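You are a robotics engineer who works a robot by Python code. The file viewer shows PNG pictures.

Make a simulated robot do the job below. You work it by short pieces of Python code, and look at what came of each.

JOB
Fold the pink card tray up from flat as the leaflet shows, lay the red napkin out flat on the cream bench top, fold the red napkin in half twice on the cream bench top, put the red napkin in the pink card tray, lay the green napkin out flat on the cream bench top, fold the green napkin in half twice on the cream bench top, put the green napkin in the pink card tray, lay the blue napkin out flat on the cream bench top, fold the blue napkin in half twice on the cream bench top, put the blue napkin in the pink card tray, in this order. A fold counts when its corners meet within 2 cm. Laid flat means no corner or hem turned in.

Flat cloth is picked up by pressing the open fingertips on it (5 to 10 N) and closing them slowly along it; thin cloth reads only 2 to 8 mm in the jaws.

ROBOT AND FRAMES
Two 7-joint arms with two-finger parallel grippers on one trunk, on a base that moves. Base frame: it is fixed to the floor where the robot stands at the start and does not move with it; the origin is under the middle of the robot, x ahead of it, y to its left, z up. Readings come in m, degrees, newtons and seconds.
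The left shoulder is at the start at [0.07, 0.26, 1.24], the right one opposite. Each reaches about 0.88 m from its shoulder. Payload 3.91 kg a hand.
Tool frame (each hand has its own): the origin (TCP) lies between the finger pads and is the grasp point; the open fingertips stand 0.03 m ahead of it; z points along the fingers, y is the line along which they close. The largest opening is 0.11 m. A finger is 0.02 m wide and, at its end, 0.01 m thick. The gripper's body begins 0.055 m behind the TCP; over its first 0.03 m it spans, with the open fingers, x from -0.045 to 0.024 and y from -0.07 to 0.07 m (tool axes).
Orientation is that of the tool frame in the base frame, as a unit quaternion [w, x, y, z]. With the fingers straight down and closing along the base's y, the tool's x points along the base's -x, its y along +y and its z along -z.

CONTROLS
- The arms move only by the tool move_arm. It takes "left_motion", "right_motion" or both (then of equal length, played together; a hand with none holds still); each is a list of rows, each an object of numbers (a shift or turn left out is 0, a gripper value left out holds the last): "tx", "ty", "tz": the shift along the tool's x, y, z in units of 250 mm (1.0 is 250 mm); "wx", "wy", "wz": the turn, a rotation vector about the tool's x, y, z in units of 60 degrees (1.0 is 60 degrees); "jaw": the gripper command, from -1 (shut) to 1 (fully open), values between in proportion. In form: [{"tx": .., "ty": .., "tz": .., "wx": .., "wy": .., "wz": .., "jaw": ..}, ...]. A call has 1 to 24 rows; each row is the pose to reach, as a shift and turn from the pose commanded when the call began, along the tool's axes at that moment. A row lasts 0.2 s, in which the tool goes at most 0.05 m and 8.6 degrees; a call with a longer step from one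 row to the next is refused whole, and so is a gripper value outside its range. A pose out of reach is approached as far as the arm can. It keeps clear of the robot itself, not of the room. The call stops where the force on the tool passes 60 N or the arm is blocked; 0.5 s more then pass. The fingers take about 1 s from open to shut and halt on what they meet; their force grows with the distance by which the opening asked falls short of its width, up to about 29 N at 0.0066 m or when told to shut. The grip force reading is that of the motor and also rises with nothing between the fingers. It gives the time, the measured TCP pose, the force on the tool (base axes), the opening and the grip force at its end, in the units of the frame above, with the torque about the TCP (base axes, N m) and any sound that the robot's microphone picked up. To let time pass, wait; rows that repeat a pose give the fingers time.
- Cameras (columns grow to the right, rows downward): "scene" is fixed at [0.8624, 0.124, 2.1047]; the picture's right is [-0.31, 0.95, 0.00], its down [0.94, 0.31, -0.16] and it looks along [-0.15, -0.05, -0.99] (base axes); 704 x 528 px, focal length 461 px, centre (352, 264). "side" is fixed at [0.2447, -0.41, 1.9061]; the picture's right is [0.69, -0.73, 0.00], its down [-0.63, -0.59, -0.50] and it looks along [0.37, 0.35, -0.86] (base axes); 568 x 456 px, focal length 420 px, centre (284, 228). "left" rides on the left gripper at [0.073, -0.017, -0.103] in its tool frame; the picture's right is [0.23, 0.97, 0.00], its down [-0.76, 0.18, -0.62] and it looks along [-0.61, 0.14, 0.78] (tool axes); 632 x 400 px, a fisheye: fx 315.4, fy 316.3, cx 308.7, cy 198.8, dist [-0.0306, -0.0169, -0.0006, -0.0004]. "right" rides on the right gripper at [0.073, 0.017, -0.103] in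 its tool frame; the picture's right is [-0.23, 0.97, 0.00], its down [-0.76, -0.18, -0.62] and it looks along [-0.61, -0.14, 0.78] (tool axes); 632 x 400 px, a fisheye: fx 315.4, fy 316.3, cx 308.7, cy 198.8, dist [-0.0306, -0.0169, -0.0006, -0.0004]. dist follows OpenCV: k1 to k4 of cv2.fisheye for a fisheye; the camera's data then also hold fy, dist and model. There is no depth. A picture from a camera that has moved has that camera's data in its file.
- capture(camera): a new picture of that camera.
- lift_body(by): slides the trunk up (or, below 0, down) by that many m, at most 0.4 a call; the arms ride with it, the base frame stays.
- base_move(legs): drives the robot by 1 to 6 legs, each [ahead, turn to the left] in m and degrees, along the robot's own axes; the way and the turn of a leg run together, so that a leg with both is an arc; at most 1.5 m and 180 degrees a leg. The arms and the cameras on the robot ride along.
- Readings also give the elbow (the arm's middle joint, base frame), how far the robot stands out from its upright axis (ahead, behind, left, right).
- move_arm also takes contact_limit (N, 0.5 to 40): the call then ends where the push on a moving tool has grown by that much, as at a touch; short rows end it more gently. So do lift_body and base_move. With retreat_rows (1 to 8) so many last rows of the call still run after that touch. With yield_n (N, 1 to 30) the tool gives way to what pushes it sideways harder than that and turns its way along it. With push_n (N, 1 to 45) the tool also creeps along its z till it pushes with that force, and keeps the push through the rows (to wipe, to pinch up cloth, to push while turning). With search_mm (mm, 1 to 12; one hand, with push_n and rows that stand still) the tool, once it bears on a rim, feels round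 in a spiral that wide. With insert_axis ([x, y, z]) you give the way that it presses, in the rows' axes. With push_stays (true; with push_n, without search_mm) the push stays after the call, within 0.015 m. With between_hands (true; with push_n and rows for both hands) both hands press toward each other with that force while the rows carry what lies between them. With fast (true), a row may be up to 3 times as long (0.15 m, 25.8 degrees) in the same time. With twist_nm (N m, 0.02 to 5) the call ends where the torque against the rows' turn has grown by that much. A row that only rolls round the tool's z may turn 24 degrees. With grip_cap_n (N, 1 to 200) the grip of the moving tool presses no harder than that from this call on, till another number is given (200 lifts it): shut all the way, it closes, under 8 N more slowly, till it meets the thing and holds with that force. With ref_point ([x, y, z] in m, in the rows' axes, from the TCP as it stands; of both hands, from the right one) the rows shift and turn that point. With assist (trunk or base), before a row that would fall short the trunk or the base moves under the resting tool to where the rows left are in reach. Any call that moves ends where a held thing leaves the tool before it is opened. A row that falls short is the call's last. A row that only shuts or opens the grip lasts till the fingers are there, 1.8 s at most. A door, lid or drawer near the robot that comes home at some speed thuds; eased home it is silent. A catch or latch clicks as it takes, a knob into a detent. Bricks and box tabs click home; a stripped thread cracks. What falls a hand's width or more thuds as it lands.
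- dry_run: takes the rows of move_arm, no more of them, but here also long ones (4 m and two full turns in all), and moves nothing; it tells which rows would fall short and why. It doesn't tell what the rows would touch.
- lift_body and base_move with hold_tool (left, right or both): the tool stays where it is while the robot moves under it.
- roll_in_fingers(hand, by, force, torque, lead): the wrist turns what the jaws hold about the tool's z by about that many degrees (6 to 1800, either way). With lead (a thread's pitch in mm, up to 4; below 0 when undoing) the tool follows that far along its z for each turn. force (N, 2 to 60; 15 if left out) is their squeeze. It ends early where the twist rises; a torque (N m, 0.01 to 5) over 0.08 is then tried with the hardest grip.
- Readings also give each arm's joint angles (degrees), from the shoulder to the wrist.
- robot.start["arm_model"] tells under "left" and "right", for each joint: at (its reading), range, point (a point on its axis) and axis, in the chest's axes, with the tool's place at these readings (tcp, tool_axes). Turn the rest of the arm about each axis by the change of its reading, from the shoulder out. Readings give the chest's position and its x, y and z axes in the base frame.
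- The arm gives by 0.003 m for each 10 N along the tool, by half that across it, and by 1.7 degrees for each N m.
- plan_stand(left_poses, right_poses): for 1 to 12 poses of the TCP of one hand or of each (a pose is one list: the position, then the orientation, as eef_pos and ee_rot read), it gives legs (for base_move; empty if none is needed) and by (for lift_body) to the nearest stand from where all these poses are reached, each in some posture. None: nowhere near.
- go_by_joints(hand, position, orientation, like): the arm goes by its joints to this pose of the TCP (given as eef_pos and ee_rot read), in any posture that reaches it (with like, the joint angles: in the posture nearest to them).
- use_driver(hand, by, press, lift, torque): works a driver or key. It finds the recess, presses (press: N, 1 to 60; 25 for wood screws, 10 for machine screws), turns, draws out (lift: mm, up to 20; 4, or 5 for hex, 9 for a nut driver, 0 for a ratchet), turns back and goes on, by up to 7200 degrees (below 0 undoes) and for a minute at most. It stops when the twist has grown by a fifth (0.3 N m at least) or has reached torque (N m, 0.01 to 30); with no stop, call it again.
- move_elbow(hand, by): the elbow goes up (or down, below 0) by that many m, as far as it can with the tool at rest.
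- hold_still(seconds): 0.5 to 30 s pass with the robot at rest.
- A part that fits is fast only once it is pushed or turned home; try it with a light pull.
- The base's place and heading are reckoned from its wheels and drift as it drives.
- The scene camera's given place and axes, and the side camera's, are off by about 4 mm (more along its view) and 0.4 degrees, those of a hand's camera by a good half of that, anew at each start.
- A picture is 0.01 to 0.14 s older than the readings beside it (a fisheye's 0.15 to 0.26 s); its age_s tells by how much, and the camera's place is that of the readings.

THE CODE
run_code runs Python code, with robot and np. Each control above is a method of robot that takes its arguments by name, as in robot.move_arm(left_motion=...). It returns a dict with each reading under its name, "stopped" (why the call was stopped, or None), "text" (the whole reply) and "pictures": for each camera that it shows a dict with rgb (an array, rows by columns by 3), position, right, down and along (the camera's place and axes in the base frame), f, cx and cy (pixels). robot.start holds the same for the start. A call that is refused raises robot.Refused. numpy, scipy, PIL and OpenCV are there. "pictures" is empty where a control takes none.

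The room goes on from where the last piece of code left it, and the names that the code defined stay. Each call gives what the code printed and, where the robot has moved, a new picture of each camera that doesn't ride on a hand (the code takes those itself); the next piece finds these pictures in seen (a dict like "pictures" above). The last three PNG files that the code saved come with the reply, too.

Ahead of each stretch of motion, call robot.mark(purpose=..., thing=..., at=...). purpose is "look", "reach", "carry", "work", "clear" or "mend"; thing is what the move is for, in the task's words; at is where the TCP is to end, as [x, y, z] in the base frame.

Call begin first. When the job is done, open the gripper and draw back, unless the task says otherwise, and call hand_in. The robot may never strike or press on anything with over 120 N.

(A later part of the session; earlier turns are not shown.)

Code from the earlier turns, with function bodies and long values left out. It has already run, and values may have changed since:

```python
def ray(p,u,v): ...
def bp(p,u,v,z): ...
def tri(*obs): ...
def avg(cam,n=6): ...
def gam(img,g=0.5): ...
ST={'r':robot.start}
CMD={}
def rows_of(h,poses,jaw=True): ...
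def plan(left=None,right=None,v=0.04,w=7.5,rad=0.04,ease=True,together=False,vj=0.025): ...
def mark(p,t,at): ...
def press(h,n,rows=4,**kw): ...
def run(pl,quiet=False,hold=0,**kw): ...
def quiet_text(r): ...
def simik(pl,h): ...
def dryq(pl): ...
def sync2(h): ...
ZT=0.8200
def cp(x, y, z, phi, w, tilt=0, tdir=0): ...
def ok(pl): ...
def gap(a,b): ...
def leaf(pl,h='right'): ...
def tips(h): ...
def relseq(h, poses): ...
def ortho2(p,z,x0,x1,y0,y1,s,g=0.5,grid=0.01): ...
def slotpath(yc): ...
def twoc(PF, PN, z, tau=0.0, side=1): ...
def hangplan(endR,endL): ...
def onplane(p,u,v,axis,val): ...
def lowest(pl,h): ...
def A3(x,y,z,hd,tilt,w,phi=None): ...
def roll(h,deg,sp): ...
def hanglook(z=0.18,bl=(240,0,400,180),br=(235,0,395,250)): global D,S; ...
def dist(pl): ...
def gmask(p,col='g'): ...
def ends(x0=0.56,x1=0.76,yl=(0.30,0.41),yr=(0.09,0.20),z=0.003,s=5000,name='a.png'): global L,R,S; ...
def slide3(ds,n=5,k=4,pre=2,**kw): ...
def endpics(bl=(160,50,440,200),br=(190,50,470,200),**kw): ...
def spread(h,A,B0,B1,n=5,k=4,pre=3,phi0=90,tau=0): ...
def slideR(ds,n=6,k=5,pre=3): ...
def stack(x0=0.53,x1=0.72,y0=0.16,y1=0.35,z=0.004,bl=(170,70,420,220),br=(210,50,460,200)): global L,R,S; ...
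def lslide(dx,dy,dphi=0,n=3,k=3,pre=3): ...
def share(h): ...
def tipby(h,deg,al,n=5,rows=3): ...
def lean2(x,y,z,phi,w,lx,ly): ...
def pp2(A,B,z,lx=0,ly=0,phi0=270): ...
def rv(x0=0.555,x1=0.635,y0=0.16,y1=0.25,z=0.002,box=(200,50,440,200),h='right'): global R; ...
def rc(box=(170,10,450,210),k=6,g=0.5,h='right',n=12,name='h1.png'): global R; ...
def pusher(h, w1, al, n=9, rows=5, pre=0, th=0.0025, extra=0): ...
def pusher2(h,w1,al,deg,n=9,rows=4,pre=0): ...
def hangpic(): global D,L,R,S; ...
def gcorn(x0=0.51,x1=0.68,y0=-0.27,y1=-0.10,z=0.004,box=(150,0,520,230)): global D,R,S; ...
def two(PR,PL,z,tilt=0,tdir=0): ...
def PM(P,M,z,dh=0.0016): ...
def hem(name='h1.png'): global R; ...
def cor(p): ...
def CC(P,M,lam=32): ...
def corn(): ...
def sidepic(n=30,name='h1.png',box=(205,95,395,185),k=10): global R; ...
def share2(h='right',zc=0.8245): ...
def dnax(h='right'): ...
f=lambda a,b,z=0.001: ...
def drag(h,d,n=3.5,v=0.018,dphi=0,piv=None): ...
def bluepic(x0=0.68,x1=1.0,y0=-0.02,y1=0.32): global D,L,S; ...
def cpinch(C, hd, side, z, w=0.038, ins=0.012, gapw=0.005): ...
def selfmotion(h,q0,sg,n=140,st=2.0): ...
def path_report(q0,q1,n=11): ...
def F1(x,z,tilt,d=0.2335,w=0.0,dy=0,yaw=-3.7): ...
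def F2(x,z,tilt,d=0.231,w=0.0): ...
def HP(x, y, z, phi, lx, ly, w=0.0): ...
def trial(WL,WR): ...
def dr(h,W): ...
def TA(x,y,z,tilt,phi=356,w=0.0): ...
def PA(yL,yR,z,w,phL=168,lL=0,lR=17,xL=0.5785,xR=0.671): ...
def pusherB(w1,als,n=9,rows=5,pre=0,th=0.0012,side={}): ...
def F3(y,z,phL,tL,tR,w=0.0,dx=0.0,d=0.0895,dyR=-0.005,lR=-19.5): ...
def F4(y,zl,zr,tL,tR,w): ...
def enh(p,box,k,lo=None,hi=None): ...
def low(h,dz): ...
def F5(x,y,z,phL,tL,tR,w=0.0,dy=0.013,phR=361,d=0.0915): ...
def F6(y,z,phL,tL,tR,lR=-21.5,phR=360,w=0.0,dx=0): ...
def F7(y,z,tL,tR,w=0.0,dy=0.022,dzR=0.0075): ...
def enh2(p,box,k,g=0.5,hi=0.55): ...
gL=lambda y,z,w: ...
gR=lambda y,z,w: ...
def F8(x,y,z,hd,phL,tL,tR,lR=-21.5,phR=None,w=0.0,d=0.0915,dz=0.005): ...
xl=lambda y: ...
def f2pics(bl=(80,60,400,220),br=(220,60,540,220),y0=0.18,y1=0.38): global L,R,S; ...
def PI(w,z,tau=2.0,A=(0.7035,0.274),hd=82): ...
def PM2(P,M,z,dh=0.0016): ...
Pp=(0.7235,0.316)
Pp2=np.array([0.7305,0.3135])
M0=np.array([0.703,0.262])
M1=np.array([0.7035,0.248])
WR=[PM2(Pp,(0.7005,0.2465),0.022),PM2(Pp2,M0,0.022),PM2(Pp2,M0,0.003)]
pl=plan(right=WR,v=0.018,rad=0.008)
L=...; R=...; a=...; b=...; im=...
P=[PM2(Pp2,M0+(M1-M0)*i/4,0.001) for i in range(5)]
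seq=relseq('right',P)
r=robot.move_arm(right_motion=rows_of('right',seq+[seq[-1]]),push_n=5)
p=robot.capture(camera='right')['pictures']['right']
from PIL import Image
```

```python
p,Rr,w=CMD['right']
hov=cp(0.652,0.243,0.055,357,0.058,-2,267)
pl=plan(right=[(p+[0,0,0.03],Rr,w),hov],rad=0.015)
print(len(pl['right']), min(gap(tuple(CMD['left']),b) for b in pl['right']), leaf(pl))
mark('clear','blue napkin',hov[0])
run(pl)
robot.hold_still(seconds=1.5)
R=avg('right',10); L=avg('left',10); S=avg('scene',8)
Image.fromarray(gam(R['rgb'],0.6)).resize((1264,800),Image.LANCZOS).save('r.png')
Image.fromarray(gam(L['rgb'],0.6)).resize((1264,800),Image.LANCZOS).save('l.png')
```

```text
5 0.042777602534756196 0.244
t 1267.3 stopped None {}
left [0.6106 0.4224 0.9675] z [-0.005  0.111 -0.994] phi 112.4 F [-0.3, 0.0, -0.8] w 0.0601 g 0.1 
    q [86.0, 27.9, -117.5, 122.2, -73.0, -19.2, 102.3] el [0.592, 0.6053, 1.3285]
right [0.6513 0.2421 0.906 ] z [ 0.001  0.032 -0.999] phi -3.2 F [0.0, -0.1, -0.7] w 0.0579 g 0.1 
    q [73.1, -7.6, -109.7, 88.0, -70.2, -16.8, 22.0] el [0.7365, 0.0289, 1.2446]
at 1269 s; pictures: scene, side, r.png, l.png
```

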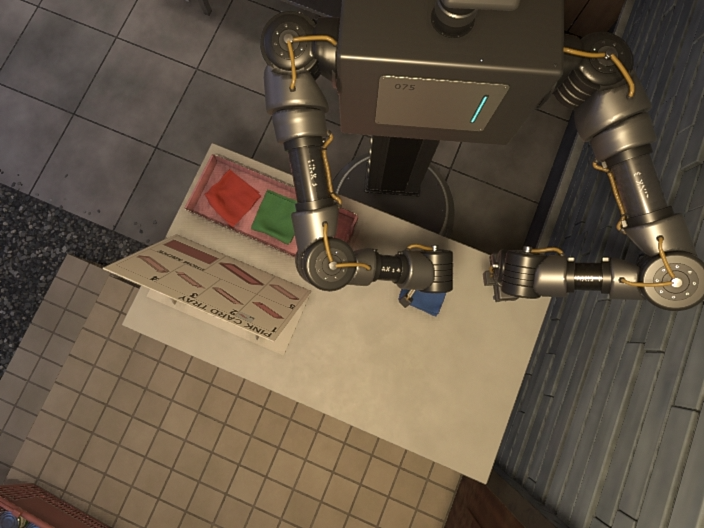

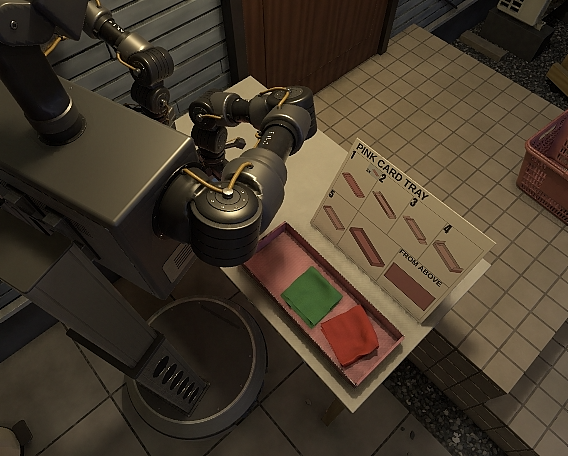

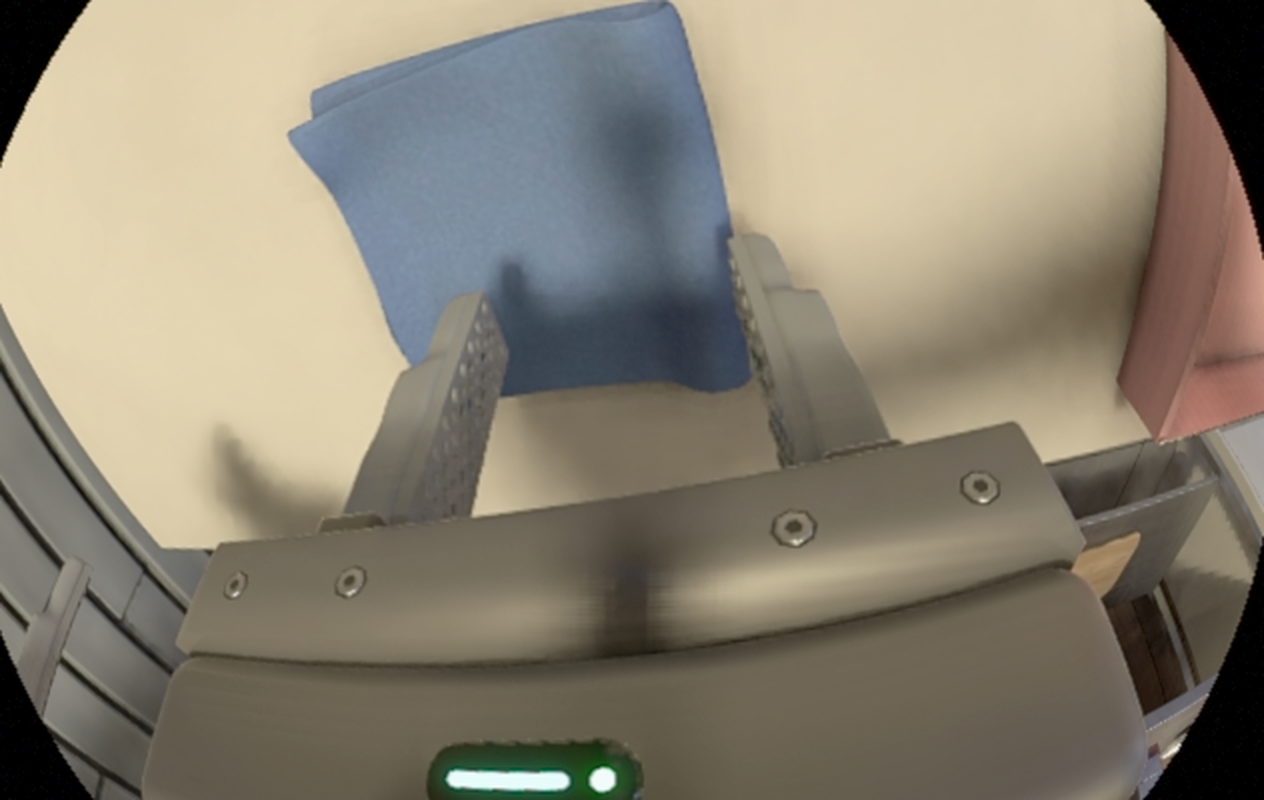

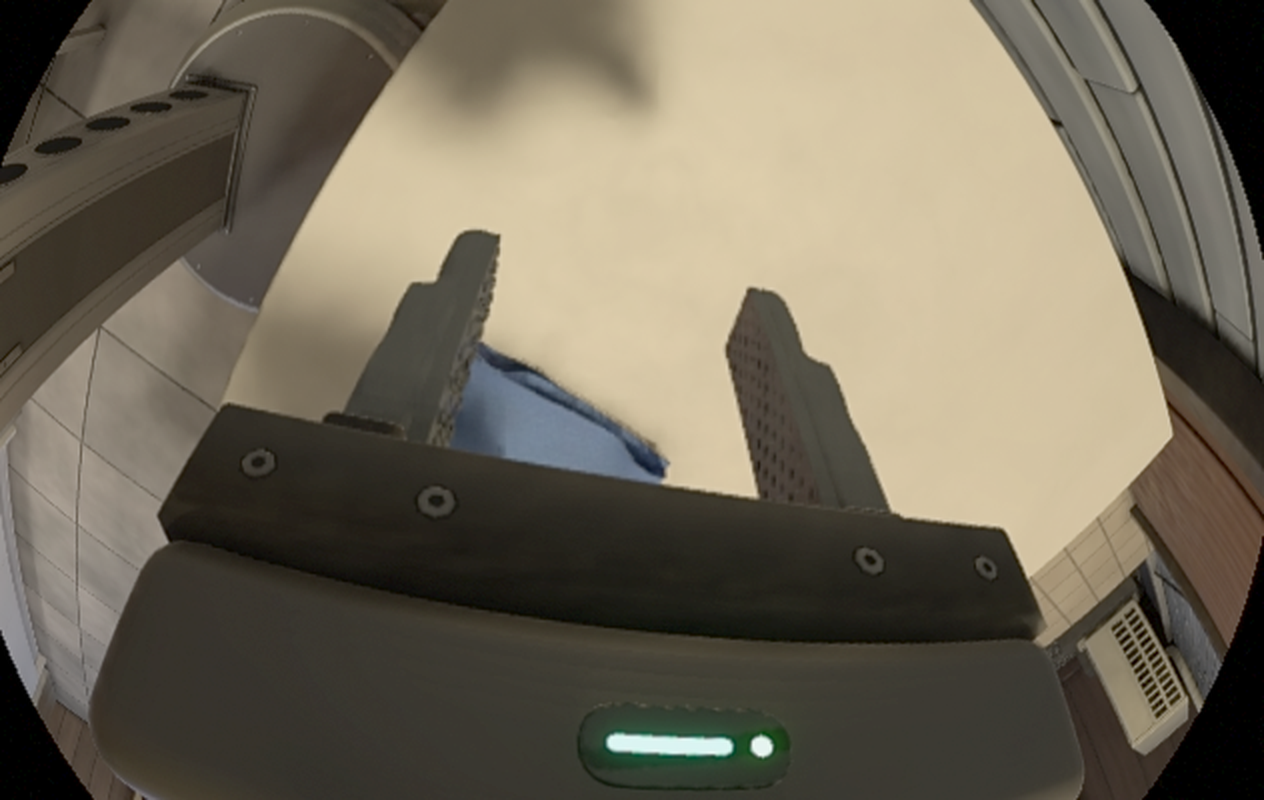

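```python
a=ortho2(R,0.003,0.56,0.75,0.19,0.37,4500,0.55,0.01); b=ortho2(S,0.003,0.56,0.75,0.19,0.37,4500,0.55,0.01)
im=Image.new('RGB',(a.width*2,a.height));im.paste(a,(0,0));im.paste(b,(a.width,0));im.save('a.png')
b=Image.fromarray(gam(L['rgb'],0.5)).crop((220,150,360,260));b.resize((b.width*9,b.height*9),Image.LANCZOS).save('l.png')
b=Image.fromarray(gam(R['rgb'],0.5)).crop((120,0,260,110));b.resize((b.width*9,b.height*9),Image.LANCZOS).save('r.png')
for z in (0.002,0.006,0.012,0.02):
    print(z,bp(R,289/2,134/2,ZT+z),bp(R,312/2,93/2,ZT+z))
```

```text
0.002 [0.715  0.3382 0.822 ] [0.7241 0.3235 0.822 ]
0.006 [0.7151 0.3355 0.826 ] [0.7241 0.3212 0.826 ]
0.012 [0.7154 0.3316 0.832 ] [0.724  0.3178 0.832 ]
0.02 [0.7157 0.3264 0.84  ] [0.7239 0.3132 0.84  ]
at 1269 s; pictures: a.png, l.png, r.png
```

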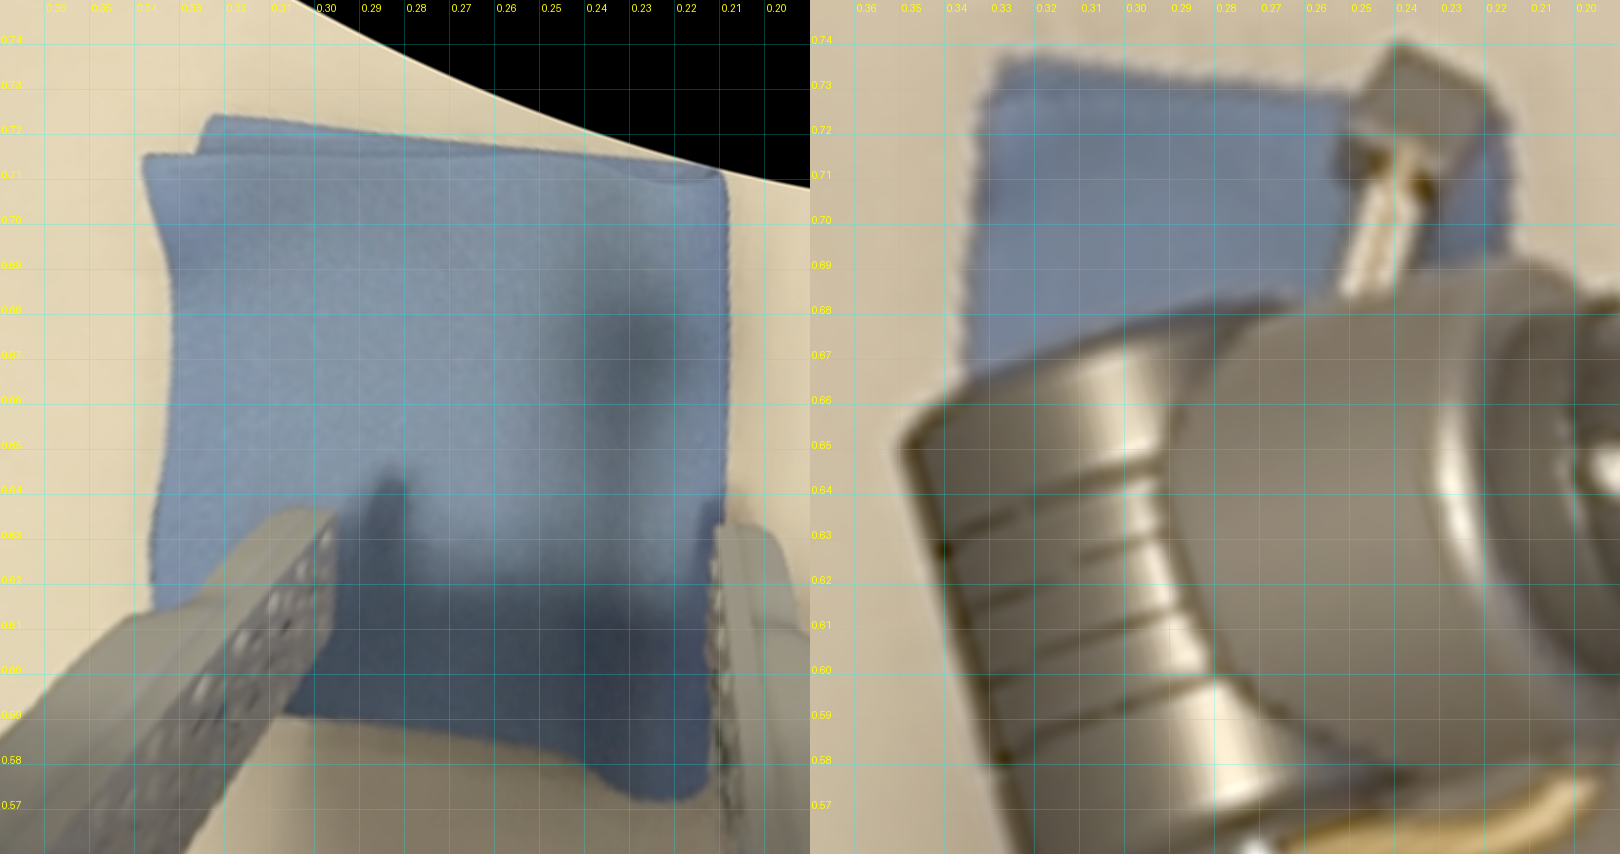

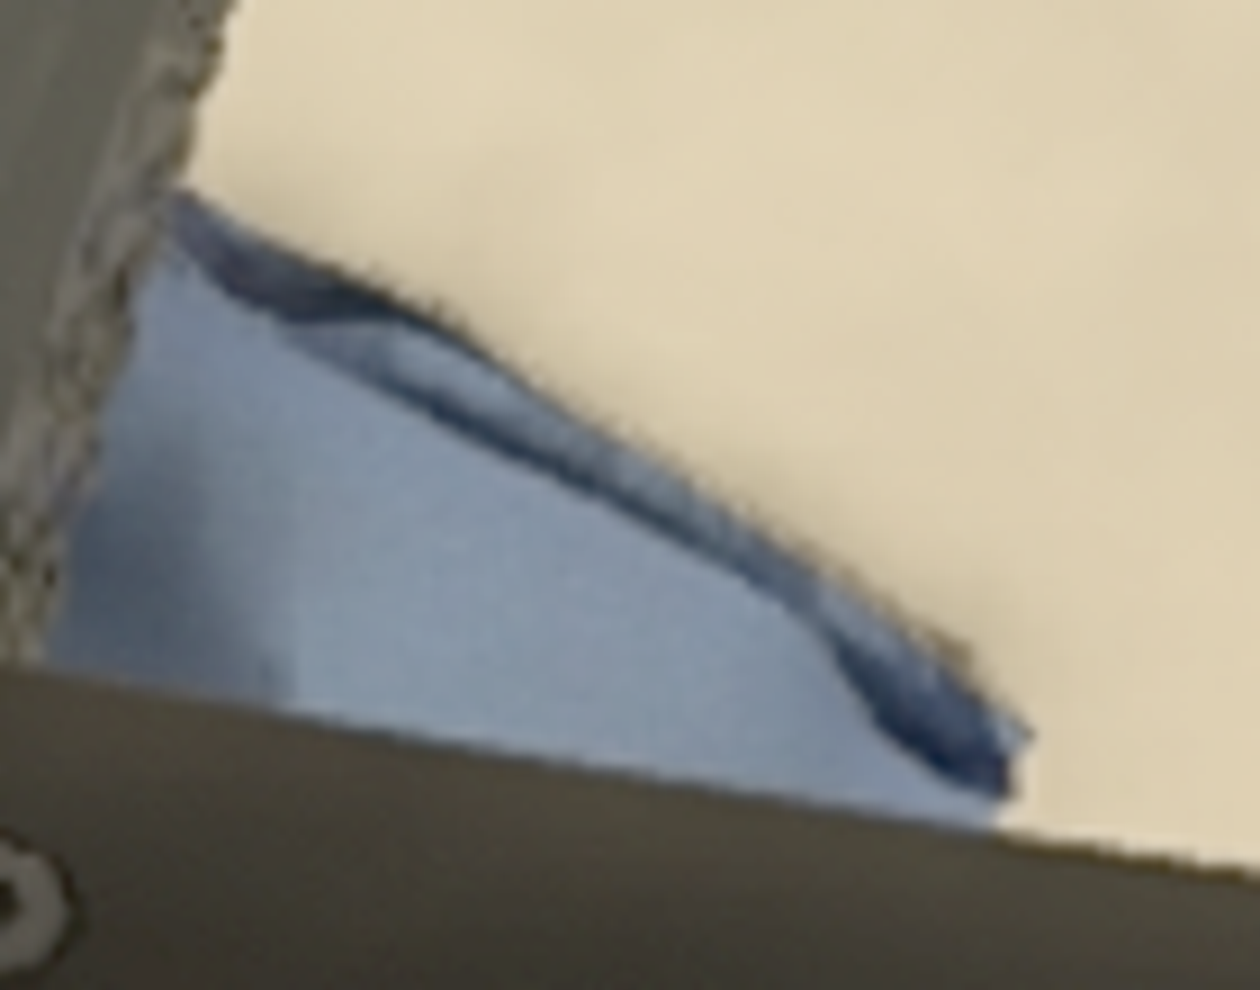

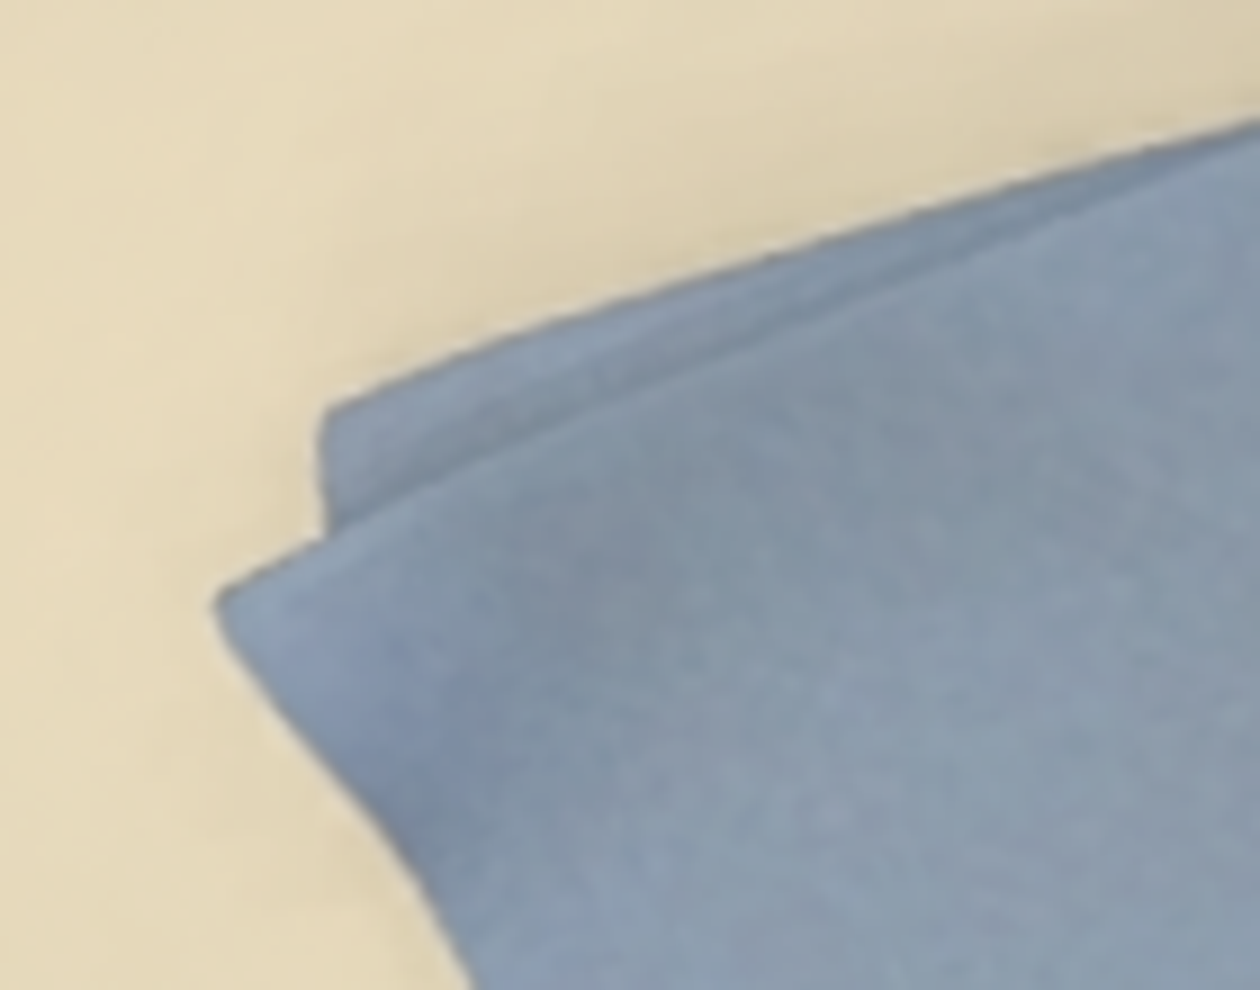

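```python
A,ea=tri((R,144,67),(L,331.4,238.3)); B,eb=tri((R,156.1,45.6),(L,335,231.9))
print(A,ea,B,eb,np.linalg.norm(A-B),np.linalg.norm((A-B)[:2]))
print(R['position'],L['position'])
import linecache,re
# look up how green was picked and laid
n=0
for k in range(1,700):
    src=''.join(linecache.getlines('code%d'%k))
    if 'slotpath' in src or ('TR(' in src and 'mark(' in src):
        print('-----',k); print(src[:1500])
```

```text
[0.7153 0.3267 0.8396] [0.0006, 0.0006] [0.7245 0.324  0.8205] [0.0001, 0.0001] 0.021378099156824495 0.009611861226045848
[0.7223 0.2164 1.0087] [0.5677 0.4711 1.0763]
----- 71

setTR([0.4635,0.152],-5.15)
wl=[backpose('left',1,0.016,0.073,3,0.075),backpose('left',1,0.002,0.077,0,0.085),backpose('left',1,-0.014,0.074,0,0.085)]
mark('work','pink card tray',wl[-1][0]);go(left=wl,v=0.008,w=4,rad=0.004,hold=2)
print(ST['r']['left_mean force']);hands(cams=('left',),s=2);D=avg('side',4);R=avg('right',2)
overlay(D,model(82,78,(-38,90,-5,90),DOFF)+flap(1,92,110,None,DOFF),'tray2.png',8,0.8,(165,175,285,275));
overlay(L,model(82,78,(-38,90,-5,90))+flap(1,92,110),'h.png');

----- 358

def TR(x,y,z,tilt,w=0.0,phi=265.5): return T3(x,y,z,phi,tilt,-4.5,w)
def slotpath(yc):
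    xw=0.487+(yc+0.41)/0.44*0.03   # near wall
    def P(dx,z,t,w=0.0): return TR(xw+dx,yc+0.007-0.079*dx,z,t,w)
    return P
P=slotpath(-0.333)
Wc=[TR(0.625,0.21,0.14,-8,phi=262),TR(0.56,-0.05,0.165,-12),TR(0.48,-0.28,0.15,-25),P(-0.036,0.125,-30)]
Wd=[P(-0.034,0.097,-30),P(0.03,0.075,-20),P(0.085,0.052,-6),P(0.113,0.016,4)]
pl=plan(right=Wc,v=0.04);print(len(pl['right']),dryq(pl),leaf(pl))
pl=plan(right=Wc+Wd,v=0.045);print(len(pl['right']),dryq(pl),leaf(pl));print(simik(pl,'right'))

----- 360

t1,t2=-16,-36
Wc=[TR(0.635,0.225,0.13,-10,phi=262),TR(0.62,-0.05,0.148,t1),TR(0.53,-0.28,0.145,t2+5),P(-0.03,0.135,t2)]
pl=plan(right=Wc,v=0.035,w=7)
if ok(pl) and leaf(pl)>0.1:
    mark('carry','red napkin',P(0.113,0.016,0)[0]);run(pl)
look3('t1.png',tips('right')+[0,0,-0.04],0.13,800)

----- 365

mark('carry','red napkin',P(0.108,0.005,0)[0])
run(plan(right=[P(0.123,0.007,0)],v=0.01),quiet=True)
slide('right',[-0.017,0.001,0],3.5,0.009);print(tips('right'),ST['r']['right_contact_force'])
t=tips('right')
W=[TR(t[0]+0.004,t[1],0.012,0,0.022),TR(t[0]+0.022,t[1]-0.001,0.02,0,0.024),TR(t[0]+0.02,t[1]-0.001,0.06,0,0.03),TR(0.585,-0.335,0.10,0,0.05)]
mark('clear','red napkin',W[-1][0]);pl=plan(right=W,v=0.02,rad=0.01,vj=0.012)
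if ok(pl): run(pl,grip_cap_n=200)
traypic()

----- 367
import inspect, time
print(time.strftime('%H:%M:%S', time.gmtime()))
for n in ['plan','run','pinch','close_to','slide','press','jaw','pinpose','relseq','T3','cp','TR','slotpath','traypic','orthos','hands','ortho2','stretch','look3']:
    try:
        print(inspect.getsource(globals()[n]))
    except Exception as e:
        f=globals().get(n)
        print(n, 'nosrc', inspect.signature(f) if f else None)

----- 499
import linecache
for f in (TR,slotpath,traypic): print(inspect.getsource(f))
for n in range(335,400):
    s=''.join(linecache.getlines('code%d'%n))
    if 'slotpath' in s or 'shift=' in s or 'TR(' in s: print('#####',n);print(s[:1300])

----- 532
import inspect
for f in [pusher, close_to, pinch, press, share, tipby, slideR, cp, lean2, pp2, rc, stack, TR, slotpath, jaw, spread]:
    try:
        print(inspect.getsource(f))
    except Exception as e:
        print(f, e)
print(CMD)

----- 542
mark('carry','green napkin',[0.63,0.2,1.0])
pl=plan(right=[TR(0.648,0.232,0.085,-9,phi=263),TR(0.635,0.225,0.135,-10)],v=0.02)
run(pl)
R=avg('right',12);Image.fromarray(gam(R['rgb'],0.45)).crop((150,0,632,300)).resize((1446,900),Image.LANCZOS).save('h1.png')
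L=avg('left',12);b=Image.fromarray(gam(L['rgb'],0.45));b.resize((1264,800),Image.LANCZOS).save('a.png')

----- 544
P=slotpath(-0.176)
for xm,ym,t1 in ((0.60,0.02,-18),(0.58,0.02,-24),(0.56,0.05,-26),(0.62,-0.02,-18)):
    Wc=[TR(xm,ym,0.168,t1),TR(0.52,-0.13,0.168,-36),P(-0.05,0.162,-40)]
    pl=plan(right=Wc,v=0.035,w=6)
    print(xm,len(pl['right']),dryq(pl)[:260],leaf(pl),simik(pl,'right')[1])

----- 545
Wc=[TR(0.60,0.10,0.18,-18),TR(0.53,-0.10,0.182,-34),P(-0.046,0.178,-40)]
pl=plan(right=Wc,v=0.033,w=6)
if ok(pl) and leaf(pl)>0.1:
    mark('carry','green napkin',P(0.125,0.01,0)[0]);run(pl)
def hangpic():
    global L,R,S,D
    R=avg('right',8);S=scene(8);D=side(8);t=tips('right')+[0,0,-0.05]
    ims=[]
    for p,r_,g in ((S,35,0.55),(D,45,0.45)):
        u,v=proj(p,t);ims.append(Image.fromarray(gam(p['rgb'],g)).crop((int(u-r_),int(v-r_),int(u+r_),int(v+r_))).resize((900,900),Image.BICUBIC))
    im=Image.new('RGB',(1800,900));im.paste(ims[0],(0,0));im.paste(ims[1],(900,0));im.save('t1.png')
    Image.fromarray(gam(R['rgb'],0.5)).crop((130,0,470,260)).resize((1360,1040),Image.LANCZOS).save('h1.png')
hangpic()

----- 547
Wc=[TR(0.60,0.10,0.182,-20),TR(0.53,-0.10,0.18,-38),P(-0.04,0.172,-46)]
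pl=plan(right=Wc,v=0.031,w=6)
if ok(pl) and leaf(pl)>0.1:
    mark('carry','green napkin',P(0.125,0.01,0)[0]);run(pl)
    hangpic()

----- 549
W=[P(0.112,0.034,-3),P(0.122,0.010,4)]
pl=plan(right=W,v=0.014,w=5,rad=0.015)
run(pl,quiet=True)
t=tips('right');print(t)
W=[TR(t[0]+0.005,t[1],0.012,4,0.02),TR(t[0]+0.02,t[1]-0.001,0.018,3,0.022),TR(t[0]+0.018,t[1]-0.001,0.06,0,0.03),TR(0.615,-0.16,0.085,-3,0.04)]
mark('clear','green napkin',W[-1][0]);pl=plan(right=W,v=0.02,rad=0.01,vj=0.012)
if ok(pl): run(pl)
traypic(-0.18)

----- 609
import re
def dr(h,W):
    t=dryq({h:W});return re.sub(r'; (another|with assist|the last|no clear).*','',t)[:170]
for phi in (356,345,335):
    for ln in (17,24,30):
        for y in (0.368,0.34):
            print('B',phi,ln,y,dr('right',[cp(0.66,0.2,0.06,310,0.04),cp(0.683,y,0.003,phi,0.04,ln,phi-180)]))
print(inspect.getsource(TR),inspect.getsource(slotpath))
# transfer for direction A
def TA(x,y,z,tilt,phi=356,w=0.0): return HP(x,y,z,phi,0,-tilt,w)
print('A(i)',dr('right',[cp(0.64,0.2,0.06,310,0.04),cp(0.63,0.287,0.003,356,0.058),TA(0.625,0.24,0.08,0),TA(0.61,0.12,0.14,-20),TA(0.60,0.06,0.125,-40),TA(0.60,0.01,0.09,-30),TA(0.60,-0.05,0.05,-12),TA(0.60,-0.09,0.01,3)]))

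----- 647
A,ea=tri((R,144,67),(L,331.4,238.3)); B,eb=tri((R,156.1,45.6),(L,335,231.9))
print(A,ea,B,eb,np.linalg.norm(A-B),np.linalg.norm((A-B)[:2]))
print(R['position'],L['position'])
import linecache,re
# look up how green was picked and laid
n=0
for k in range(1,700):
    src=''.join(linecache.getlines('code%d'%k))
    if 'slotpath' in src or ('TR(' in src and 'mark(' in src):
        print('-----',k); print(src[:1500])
at 1269 s; pictures: none, as the robot has not moved
```

```python
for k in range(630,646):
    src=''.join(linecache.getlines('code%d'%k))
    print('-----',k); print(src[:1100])
L=avg('left',30)
b=Image.fromarray(L['rgb']).crop((230,160,350,250)); a=np.asarray(b).astype(float)
a=np.clip((a-8)/(110-8),0,1)**0.6*255
Image.fromarray(a.astype(np.uint8)).resize((1680,1260),Image.BICUBIC).save('l.png')
```

```text
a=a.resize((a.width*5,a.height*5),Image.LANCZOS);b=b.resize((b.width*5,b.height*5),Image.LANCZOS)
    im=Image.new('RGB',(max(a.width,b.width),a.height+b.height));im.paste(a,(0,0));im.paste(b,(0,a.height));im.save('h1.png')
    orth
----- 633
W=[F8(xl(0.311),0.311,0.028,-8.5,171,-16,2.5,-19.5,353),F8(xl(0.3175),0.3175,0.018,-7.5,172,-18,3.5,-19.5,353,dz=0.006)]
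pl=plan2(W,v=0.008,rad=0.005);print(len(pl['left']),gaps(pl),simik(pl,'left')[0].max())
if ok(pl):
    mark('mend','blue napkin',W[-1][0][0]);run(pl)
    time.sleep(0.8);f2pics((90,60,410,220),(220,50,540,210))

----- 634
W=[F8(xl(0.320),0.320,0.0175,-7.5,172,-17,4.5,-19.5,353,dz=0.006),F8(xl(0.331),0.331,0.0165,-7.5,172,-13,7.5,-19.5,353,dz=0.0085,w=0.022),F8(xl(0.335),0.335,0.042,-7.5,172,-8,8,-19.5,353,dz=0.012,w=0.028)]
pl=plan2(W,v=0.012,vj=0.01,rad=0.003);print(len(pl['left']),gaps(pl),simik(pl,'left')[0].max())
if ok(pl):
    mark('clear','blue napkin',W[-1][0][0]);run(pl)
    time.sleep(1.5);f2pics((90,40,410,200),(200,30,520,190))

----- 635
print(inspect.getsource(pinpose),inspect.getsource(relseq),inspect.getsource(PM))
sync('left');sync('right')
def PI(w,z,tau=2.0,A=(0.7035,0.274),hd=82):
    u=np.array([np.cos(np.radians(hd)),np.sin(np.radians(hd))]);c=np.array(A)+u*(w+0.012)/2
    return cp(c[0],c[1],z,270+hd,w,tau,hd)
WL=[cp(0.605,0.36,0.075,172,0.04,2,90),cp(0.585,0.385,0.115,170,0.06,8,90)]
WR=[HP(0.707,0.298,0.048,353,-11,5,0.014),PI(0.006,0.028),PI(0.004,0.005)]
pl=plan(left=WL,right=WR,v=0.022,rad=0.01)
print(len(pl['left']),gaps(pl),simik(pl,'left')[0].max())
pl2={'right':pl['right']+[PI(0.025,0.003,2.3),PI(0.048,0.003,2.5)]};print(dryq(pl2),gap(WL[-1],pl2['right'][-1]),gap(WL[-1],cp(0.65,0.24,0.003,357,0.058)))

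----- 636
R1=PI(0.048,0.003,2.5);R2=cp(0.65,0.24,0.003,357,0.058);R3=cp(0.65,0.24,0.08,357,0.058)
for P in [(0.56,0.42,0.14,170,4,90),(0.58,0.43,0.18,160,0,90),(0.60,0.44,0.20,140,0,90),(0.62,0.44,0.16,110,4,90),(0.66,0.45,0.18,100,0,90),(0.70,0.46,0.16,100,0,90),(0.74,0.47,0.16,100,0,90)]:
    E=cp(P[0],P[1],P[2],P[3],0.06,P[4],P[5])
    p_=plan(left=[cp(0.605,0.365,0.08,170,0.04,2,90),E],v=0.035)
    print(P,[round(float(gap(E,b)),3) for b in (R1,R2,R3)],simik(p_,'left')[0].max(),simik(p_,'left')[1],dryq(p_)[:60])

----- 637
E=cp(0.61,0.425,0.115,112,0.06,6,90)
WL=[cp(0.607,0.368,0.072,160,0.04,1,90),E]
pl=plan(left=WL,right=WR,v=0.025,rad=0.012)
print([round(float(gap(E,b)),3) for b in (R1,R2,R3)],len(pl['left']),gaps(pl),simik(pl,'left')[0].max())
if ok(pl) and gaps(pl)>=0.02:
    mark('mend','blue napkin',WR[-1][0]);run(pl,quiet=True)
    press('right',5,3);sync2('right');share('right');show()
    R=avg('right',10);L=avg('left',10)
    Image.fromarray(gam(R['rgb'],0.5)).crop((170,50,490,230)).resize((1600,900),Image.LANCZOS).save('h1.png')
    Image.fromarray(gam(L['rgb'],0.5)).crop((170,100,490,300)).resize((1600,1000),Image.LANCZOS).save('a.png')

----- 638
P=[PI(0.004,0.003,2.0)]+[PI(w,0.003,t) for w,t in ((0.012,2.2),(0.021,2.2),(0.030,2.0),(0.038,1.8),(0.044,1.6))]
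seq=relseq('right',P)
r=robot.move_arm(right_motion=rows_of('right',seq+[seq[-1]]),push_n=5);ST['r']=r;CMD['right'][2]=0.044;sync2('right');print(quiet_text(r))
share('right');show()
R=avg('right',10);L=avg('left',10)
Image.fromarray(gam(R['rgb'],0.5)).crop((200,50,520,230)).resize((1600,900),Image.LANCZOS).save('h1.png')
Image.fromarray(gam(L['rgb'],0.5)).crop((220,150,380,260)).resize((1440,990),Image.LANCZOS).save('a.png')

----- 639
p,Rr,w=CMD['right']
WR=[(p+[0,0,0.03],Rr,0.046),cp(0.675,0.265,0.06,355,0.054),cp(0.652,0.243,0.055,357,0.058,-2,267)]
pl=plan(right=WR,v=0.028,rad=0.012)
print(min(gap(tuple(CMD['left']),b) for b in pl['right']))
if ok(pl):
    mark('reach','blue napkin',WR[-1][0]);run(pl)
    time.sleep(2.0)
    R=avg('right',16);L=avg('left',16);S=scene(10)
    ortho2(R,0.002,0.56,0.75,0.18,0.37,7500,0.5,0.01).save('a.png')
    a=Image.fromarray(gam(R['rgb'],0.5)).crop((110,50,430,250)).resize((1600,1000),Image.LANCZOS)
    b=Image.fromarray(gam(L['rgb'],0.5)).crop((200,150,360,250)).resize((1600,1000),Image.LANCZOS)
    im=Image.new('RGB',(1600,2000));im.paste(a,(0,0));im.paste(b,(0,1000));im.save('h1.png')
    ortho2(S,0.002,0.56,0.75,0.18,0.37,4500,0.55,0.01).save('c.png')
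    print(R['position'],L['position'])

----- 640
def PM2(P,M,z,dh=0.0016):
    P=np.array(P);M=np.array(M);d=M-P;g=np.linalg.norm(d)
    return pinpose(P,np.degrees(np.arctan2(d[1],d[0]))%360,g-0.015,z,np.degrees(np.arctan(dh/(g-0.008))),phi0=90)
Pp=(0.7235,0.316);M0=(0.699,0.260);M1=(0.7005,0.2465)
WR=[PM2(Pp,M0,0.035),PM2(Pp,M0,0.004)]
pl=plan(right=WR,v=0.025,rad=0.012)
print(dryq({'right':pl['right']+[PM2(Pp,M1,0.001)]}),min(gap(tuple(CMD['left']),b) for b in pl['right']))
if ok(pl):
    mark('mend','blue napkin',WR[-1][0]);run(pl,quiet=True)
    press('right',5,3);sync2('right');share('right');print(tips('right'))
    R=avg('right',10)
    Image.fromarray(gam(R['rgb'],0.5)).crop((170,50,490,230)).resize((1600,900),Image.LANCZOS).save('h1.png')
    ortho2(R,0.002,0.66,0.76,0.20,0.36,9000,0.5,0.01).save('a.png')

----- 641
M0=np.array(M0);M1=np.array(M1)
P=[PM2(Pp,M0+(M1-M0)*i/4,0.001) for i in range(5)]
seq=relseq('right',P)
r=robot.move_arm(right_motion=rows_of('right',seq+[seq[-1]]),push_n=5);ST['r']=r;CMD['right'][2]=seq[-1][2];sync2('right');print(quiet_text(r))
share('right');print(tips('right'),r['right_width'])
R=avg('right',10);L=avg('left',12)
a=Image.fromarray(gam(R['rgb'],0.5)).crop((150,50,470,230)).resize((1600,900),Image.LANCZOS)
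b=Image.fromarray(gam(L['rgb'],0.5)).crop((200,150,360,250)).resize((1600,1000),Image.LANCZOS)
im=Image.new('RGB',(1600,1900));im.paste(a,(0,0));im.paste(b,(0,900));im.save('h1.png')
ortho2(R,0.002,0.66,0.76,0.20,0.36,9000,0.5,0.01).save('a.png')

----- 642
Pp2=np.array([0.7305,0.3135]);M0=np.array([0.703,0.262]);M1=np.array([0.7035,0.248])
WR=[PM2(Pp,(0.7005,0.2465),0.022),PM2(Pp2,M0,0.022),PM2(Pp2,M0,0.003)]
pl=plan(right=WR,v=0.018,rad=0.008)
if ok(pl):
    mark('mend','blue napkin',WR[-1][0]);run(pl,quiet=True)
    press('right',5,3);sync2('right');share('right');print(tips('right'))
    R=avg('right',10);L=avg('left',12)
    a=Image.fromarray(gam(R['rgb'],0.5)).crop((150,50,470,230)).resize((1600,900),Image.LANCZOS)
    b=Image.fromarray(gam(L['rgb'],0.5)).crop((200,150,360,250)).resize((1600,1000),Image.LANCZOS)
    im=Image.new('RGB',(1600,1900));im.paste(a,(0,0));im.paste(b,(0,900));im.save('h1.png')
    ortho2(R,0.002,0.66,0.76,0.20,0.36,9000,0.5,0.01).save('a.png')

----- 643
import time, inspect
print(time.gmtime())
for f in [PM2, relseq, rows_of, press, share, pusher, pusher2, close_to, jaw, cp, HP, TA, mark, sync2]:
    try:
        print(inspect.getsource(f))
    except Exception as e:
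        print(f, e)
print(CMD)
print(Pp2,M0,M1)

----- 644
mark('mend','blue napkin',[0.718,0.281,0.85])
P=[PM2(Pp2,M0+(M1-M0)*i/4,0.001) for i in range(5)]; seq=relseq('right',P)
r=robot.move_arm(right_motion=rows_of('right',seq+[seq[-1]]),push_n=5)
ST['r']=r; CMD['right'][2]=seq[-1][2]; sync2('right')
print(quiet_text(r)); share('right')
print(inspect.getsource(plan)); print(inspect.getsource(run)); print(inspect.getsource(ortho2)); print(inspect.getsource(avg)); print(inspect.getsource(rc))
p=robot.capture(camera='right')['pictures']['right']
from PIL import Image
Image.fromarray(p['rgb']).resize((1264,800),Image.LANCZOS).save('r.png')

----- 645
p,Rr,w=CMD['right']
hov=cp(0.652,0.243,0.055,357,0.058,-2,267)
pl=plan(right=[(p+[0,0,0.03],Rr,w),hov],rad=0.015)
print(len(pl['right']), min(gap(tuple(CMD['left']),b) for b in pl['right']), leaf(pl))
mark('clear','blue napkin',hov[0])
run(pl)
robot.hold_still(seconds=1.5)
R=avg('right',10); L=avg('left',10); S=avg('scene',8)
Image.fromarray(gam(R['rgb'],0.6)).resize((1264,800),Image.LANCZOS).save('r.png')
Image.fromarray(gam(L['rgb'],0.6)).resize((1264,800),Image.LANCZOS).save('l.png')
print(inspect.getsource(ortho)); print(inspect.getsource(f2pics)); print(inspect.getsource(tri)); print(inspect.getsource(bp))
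at 1269 s; pictures: l.png
```

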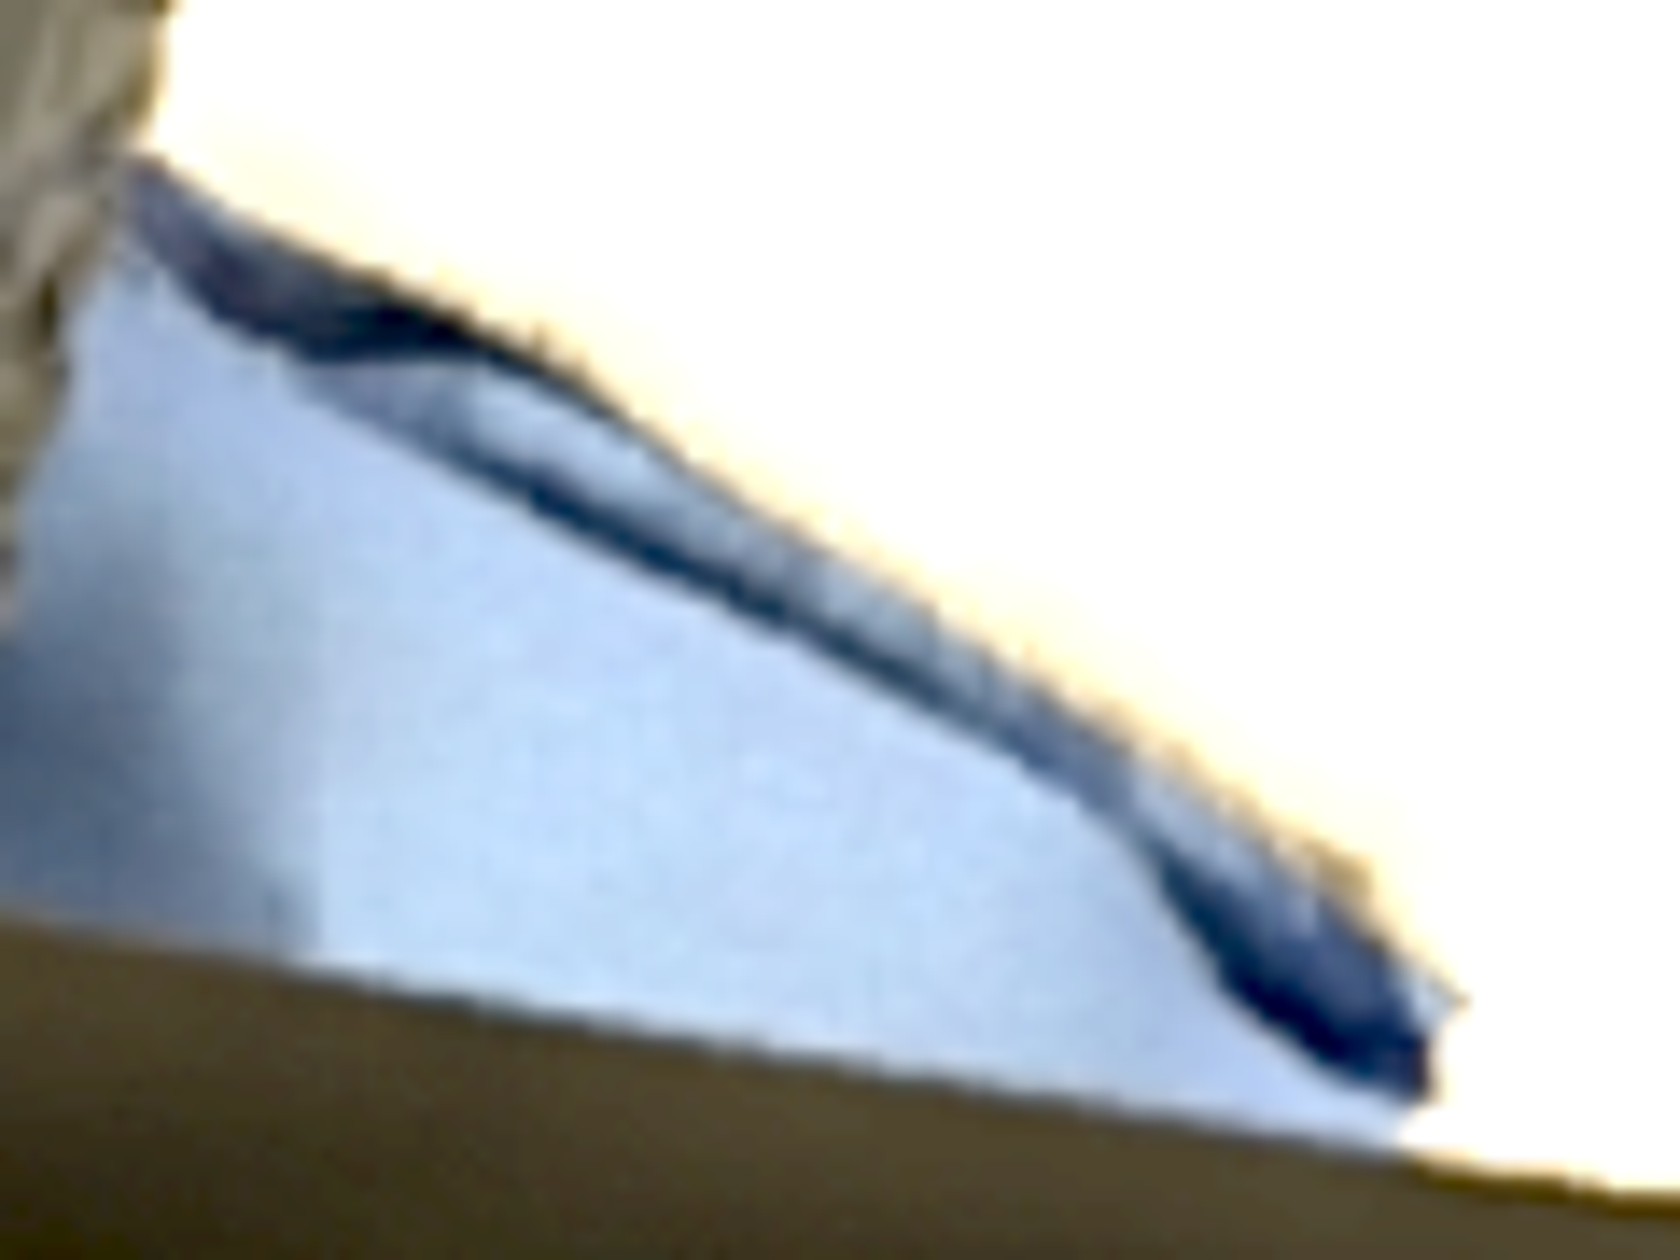

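```python
def onY(p,u,v,y):
    o,d=ray(p,u,v); return o+d*(y-o[1])/d[1]
for nm,pts in (('outer',[(300,370),(500,490),(780,640),(1000,750),(1100,810),(1150,860),(1230,990),(1320,1070),(1420,1100)]),('inner',[(1430,1050),(1410,1000),(1370,940),(1320,890),(1270,870)]),('low',[(1465,1000),(1350,900),(1130,755),(900,600),(600,405),(400,290),(140,160)])):
    print(nm)
    for u,v in pts:
        u_,v_=230+u/14,160+v/14
        print('  ',(u,v),np.round(onY(L,u_,v_,0.328)-[0,0,ZT],4),np.round(bp(L,u_,v_,ZT+0.002)[:2],4))
# triangulate the outer hem: right-cam outline against left-cam outline
import cv2
g=R['rgb'].astype(float);m=(g[...,2]>g[...,0]*1.0)
hem=[]
for v in range(68,185,6):
    u=np.argmax(m[v,130:260])+130; hem.append((u,v+.5))
outer=np.array([(140,230),(220,320),(300,370),(500,490),(780,640),(1000,750),(1100,810),(1150,860),(1230,990),(1320,1070),(1420,1100)])/14+[230,160]
oo=np.concatenate([np.linspace(outer[i],outer[i+1],20) for i in range(len(outer)-1)])
for u,v in hem:
    best=min((sum(tri((R,u,v),(L,a,b))[1]),a,b) for a,b in oo)
    X,e=tri((R,u,v),(L,best[1],best[2]));print((u,v),np.round(X-[0,0,ZT],4),e)
```

```text
outer
   (300, 370) [0.622  0.328  0.0066] [0.623  0.3253]
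   (500, 490) [0.6376 0.328  0.008 ] [0.6393 0.3246]
   (780, 640) [0.66   0.328  0.0078] [0.6621 0.3247]
   (1000, 750) [0.6782 0.328  0.0068] [0.6804 0.3253]
   (1100, 810) [0.6867 0.328  0.0076] [0.6894 0.3248]
   (1150, 860) [0.6908 0.328  0.0105] [0.6951 0.3231]
   (1230, 990) [0.6967 0.328  0.021 ] [0.7072 0.3164]
   (1320, 1070) [0.7041 0.328  0.0249] [0.7176 0.3138]
   (1420, 1100) [0.7132 0.328  0.0224] [0.7259 0.3155]
inner
   (1430, 1050) [0.7151 0.328  0.0157] [0.7235 0.3199]
   (1410, 1000) [0.714  0.328  0.0108] [0.7192 0.3229]
   (1370, 940) [0.711  0.328  0.0058] [0.7132 0.3258]
   (1320, 890) [0.7068 0.328  0.0028] [0.7072 0.3276]
   (1270, 870) [0.7021 0.328  0.0036] [0.703  0.3271]
low
   (1465, 1000) [0.7197 0.328  0.007 ] [0.7227 0.3251]
   (1350, 900) [0.7097 0.328  0.002 ] [0.7096 0.328 ]
   (1130, 755) [ 0.69    0.328  -0.0015] [0.6884 0.3299]
   (900, 600) [ 0.6701  0.328  -0.0054] [0.6673 0.332 ]
   (600, 405) [ 0.6448  0.328  -0.0093] [0.6415 0.3341]
   (400, 290) [ 0.6283  0.328  -0.0098] [0.6256 0.3344]
   (140, 160) [ 0.6075  0.328  -0.0081] [0.606  0.3334]
(np.int64(144), 68.5) [0.7147 0.3268 0.0204] [0.0003, 0.0003]
(np.int64(148), 74.5) [0.7102 0.326  0.0205] [0.0, 0.0]
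(np.int64(152), 80.5) [0.7054 0.3254 0.0201] [0.0001, 0.0001]
(np.int64(158), 86.5) [0.6997 0.3254 0.0168] [0.0001, 0.0001]
(np.int64(163), 92.5) [0.6938 0.3269 0.012 ] [0.0001, 0.0001]
(np.int64(167), 98.5) [0.6884 0.3281 0.0089] [0.0, 0.0]
(np.int64(170), 104.5) [0.6836 0.3285 0.0082] [0.0, 0.0]
(np.int64(173), 110.5) [0.6787 0.3286 0.0079] [0.0, 0.0]
(np.int64(176), 116.5) [0.6739 0.3286 0.0079] [0.0, 0.0]
(np.int64(179), 122.5) [0.6692 0.3285 0.0081] [0.0, 0.0]
(np.int64(181), 128.5) [0.665  0.3288 0.0089] [0.0001, 0.0001]
(np.int64(184), 134.5) [0.6597 0.3287 0.0088] [0.0002, 0.0002]
(np.int64(186), 140.5) [0.6556 0.3291 0.0097] [0.0001, 0.0001]
(np.int64(189), 146.5) [0.6508 0.3291 0.0099] [0.0002, 0.0002]
(np.int64(191), 152.5) [0.6461 0.3295 0.0105] [0.0, 0.0]
(np.int64(193), 158.5) [0.6414 0.3299 0.0112] [0.0001, 0.0001]
(np.int64(195), 164.5) [0.6367 0.3304 0.0119] [0.0002, 0.0002]
(np.int64(198), 170.5) [0.6316 0.3306 0.012 ] [0.0001, 0.0001]
(np.int64(202), 176.5) [0.6258 0.3305 0.0115] [0.0001, 0.0001]
(np.int64(205), 182.5) [0.6201 0.3308 0.0113] [0.0001, 0.0001]
at 1269 s; pictures: none, as the robot has not moved
```

```python
def Q(x,z,ly=7,y=0.319,w=0.002,phi=352): return cp(x,y,z,phi,w,ly,90)
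W1=[cp(0.685,0.29,0.05,354,0.02,4,90),Q(0.707,0.034),Q(0.707,0.0225)]
W2=[Q(0.7085,0.018),Q(0.7135,0.015),Q(0.7175,0.010),Q(0.7195,0.005)]
pl=plan(right=W1,v=0.028,rad=0.012,vj=0.018)
full={'right':pl['right']+W2}
print(len(pl['right']),dryq(full),min(gap(tuple(CMD['left']),b) for b in full['right']),leaf(full))
print(simik(full,'right'))
```

```text
6 every row is in reach 0.03463884248283146 0.246
(array([0.03, 0.04, 0.05, 0.06, 0.07, 0.07, 0.07, 0.07, 0.07, 0.07]), array([  68.,  -16., -113.,   54.,  -58.,   -7.,    3.]))
at 1269 s; pictures: scene, side
```

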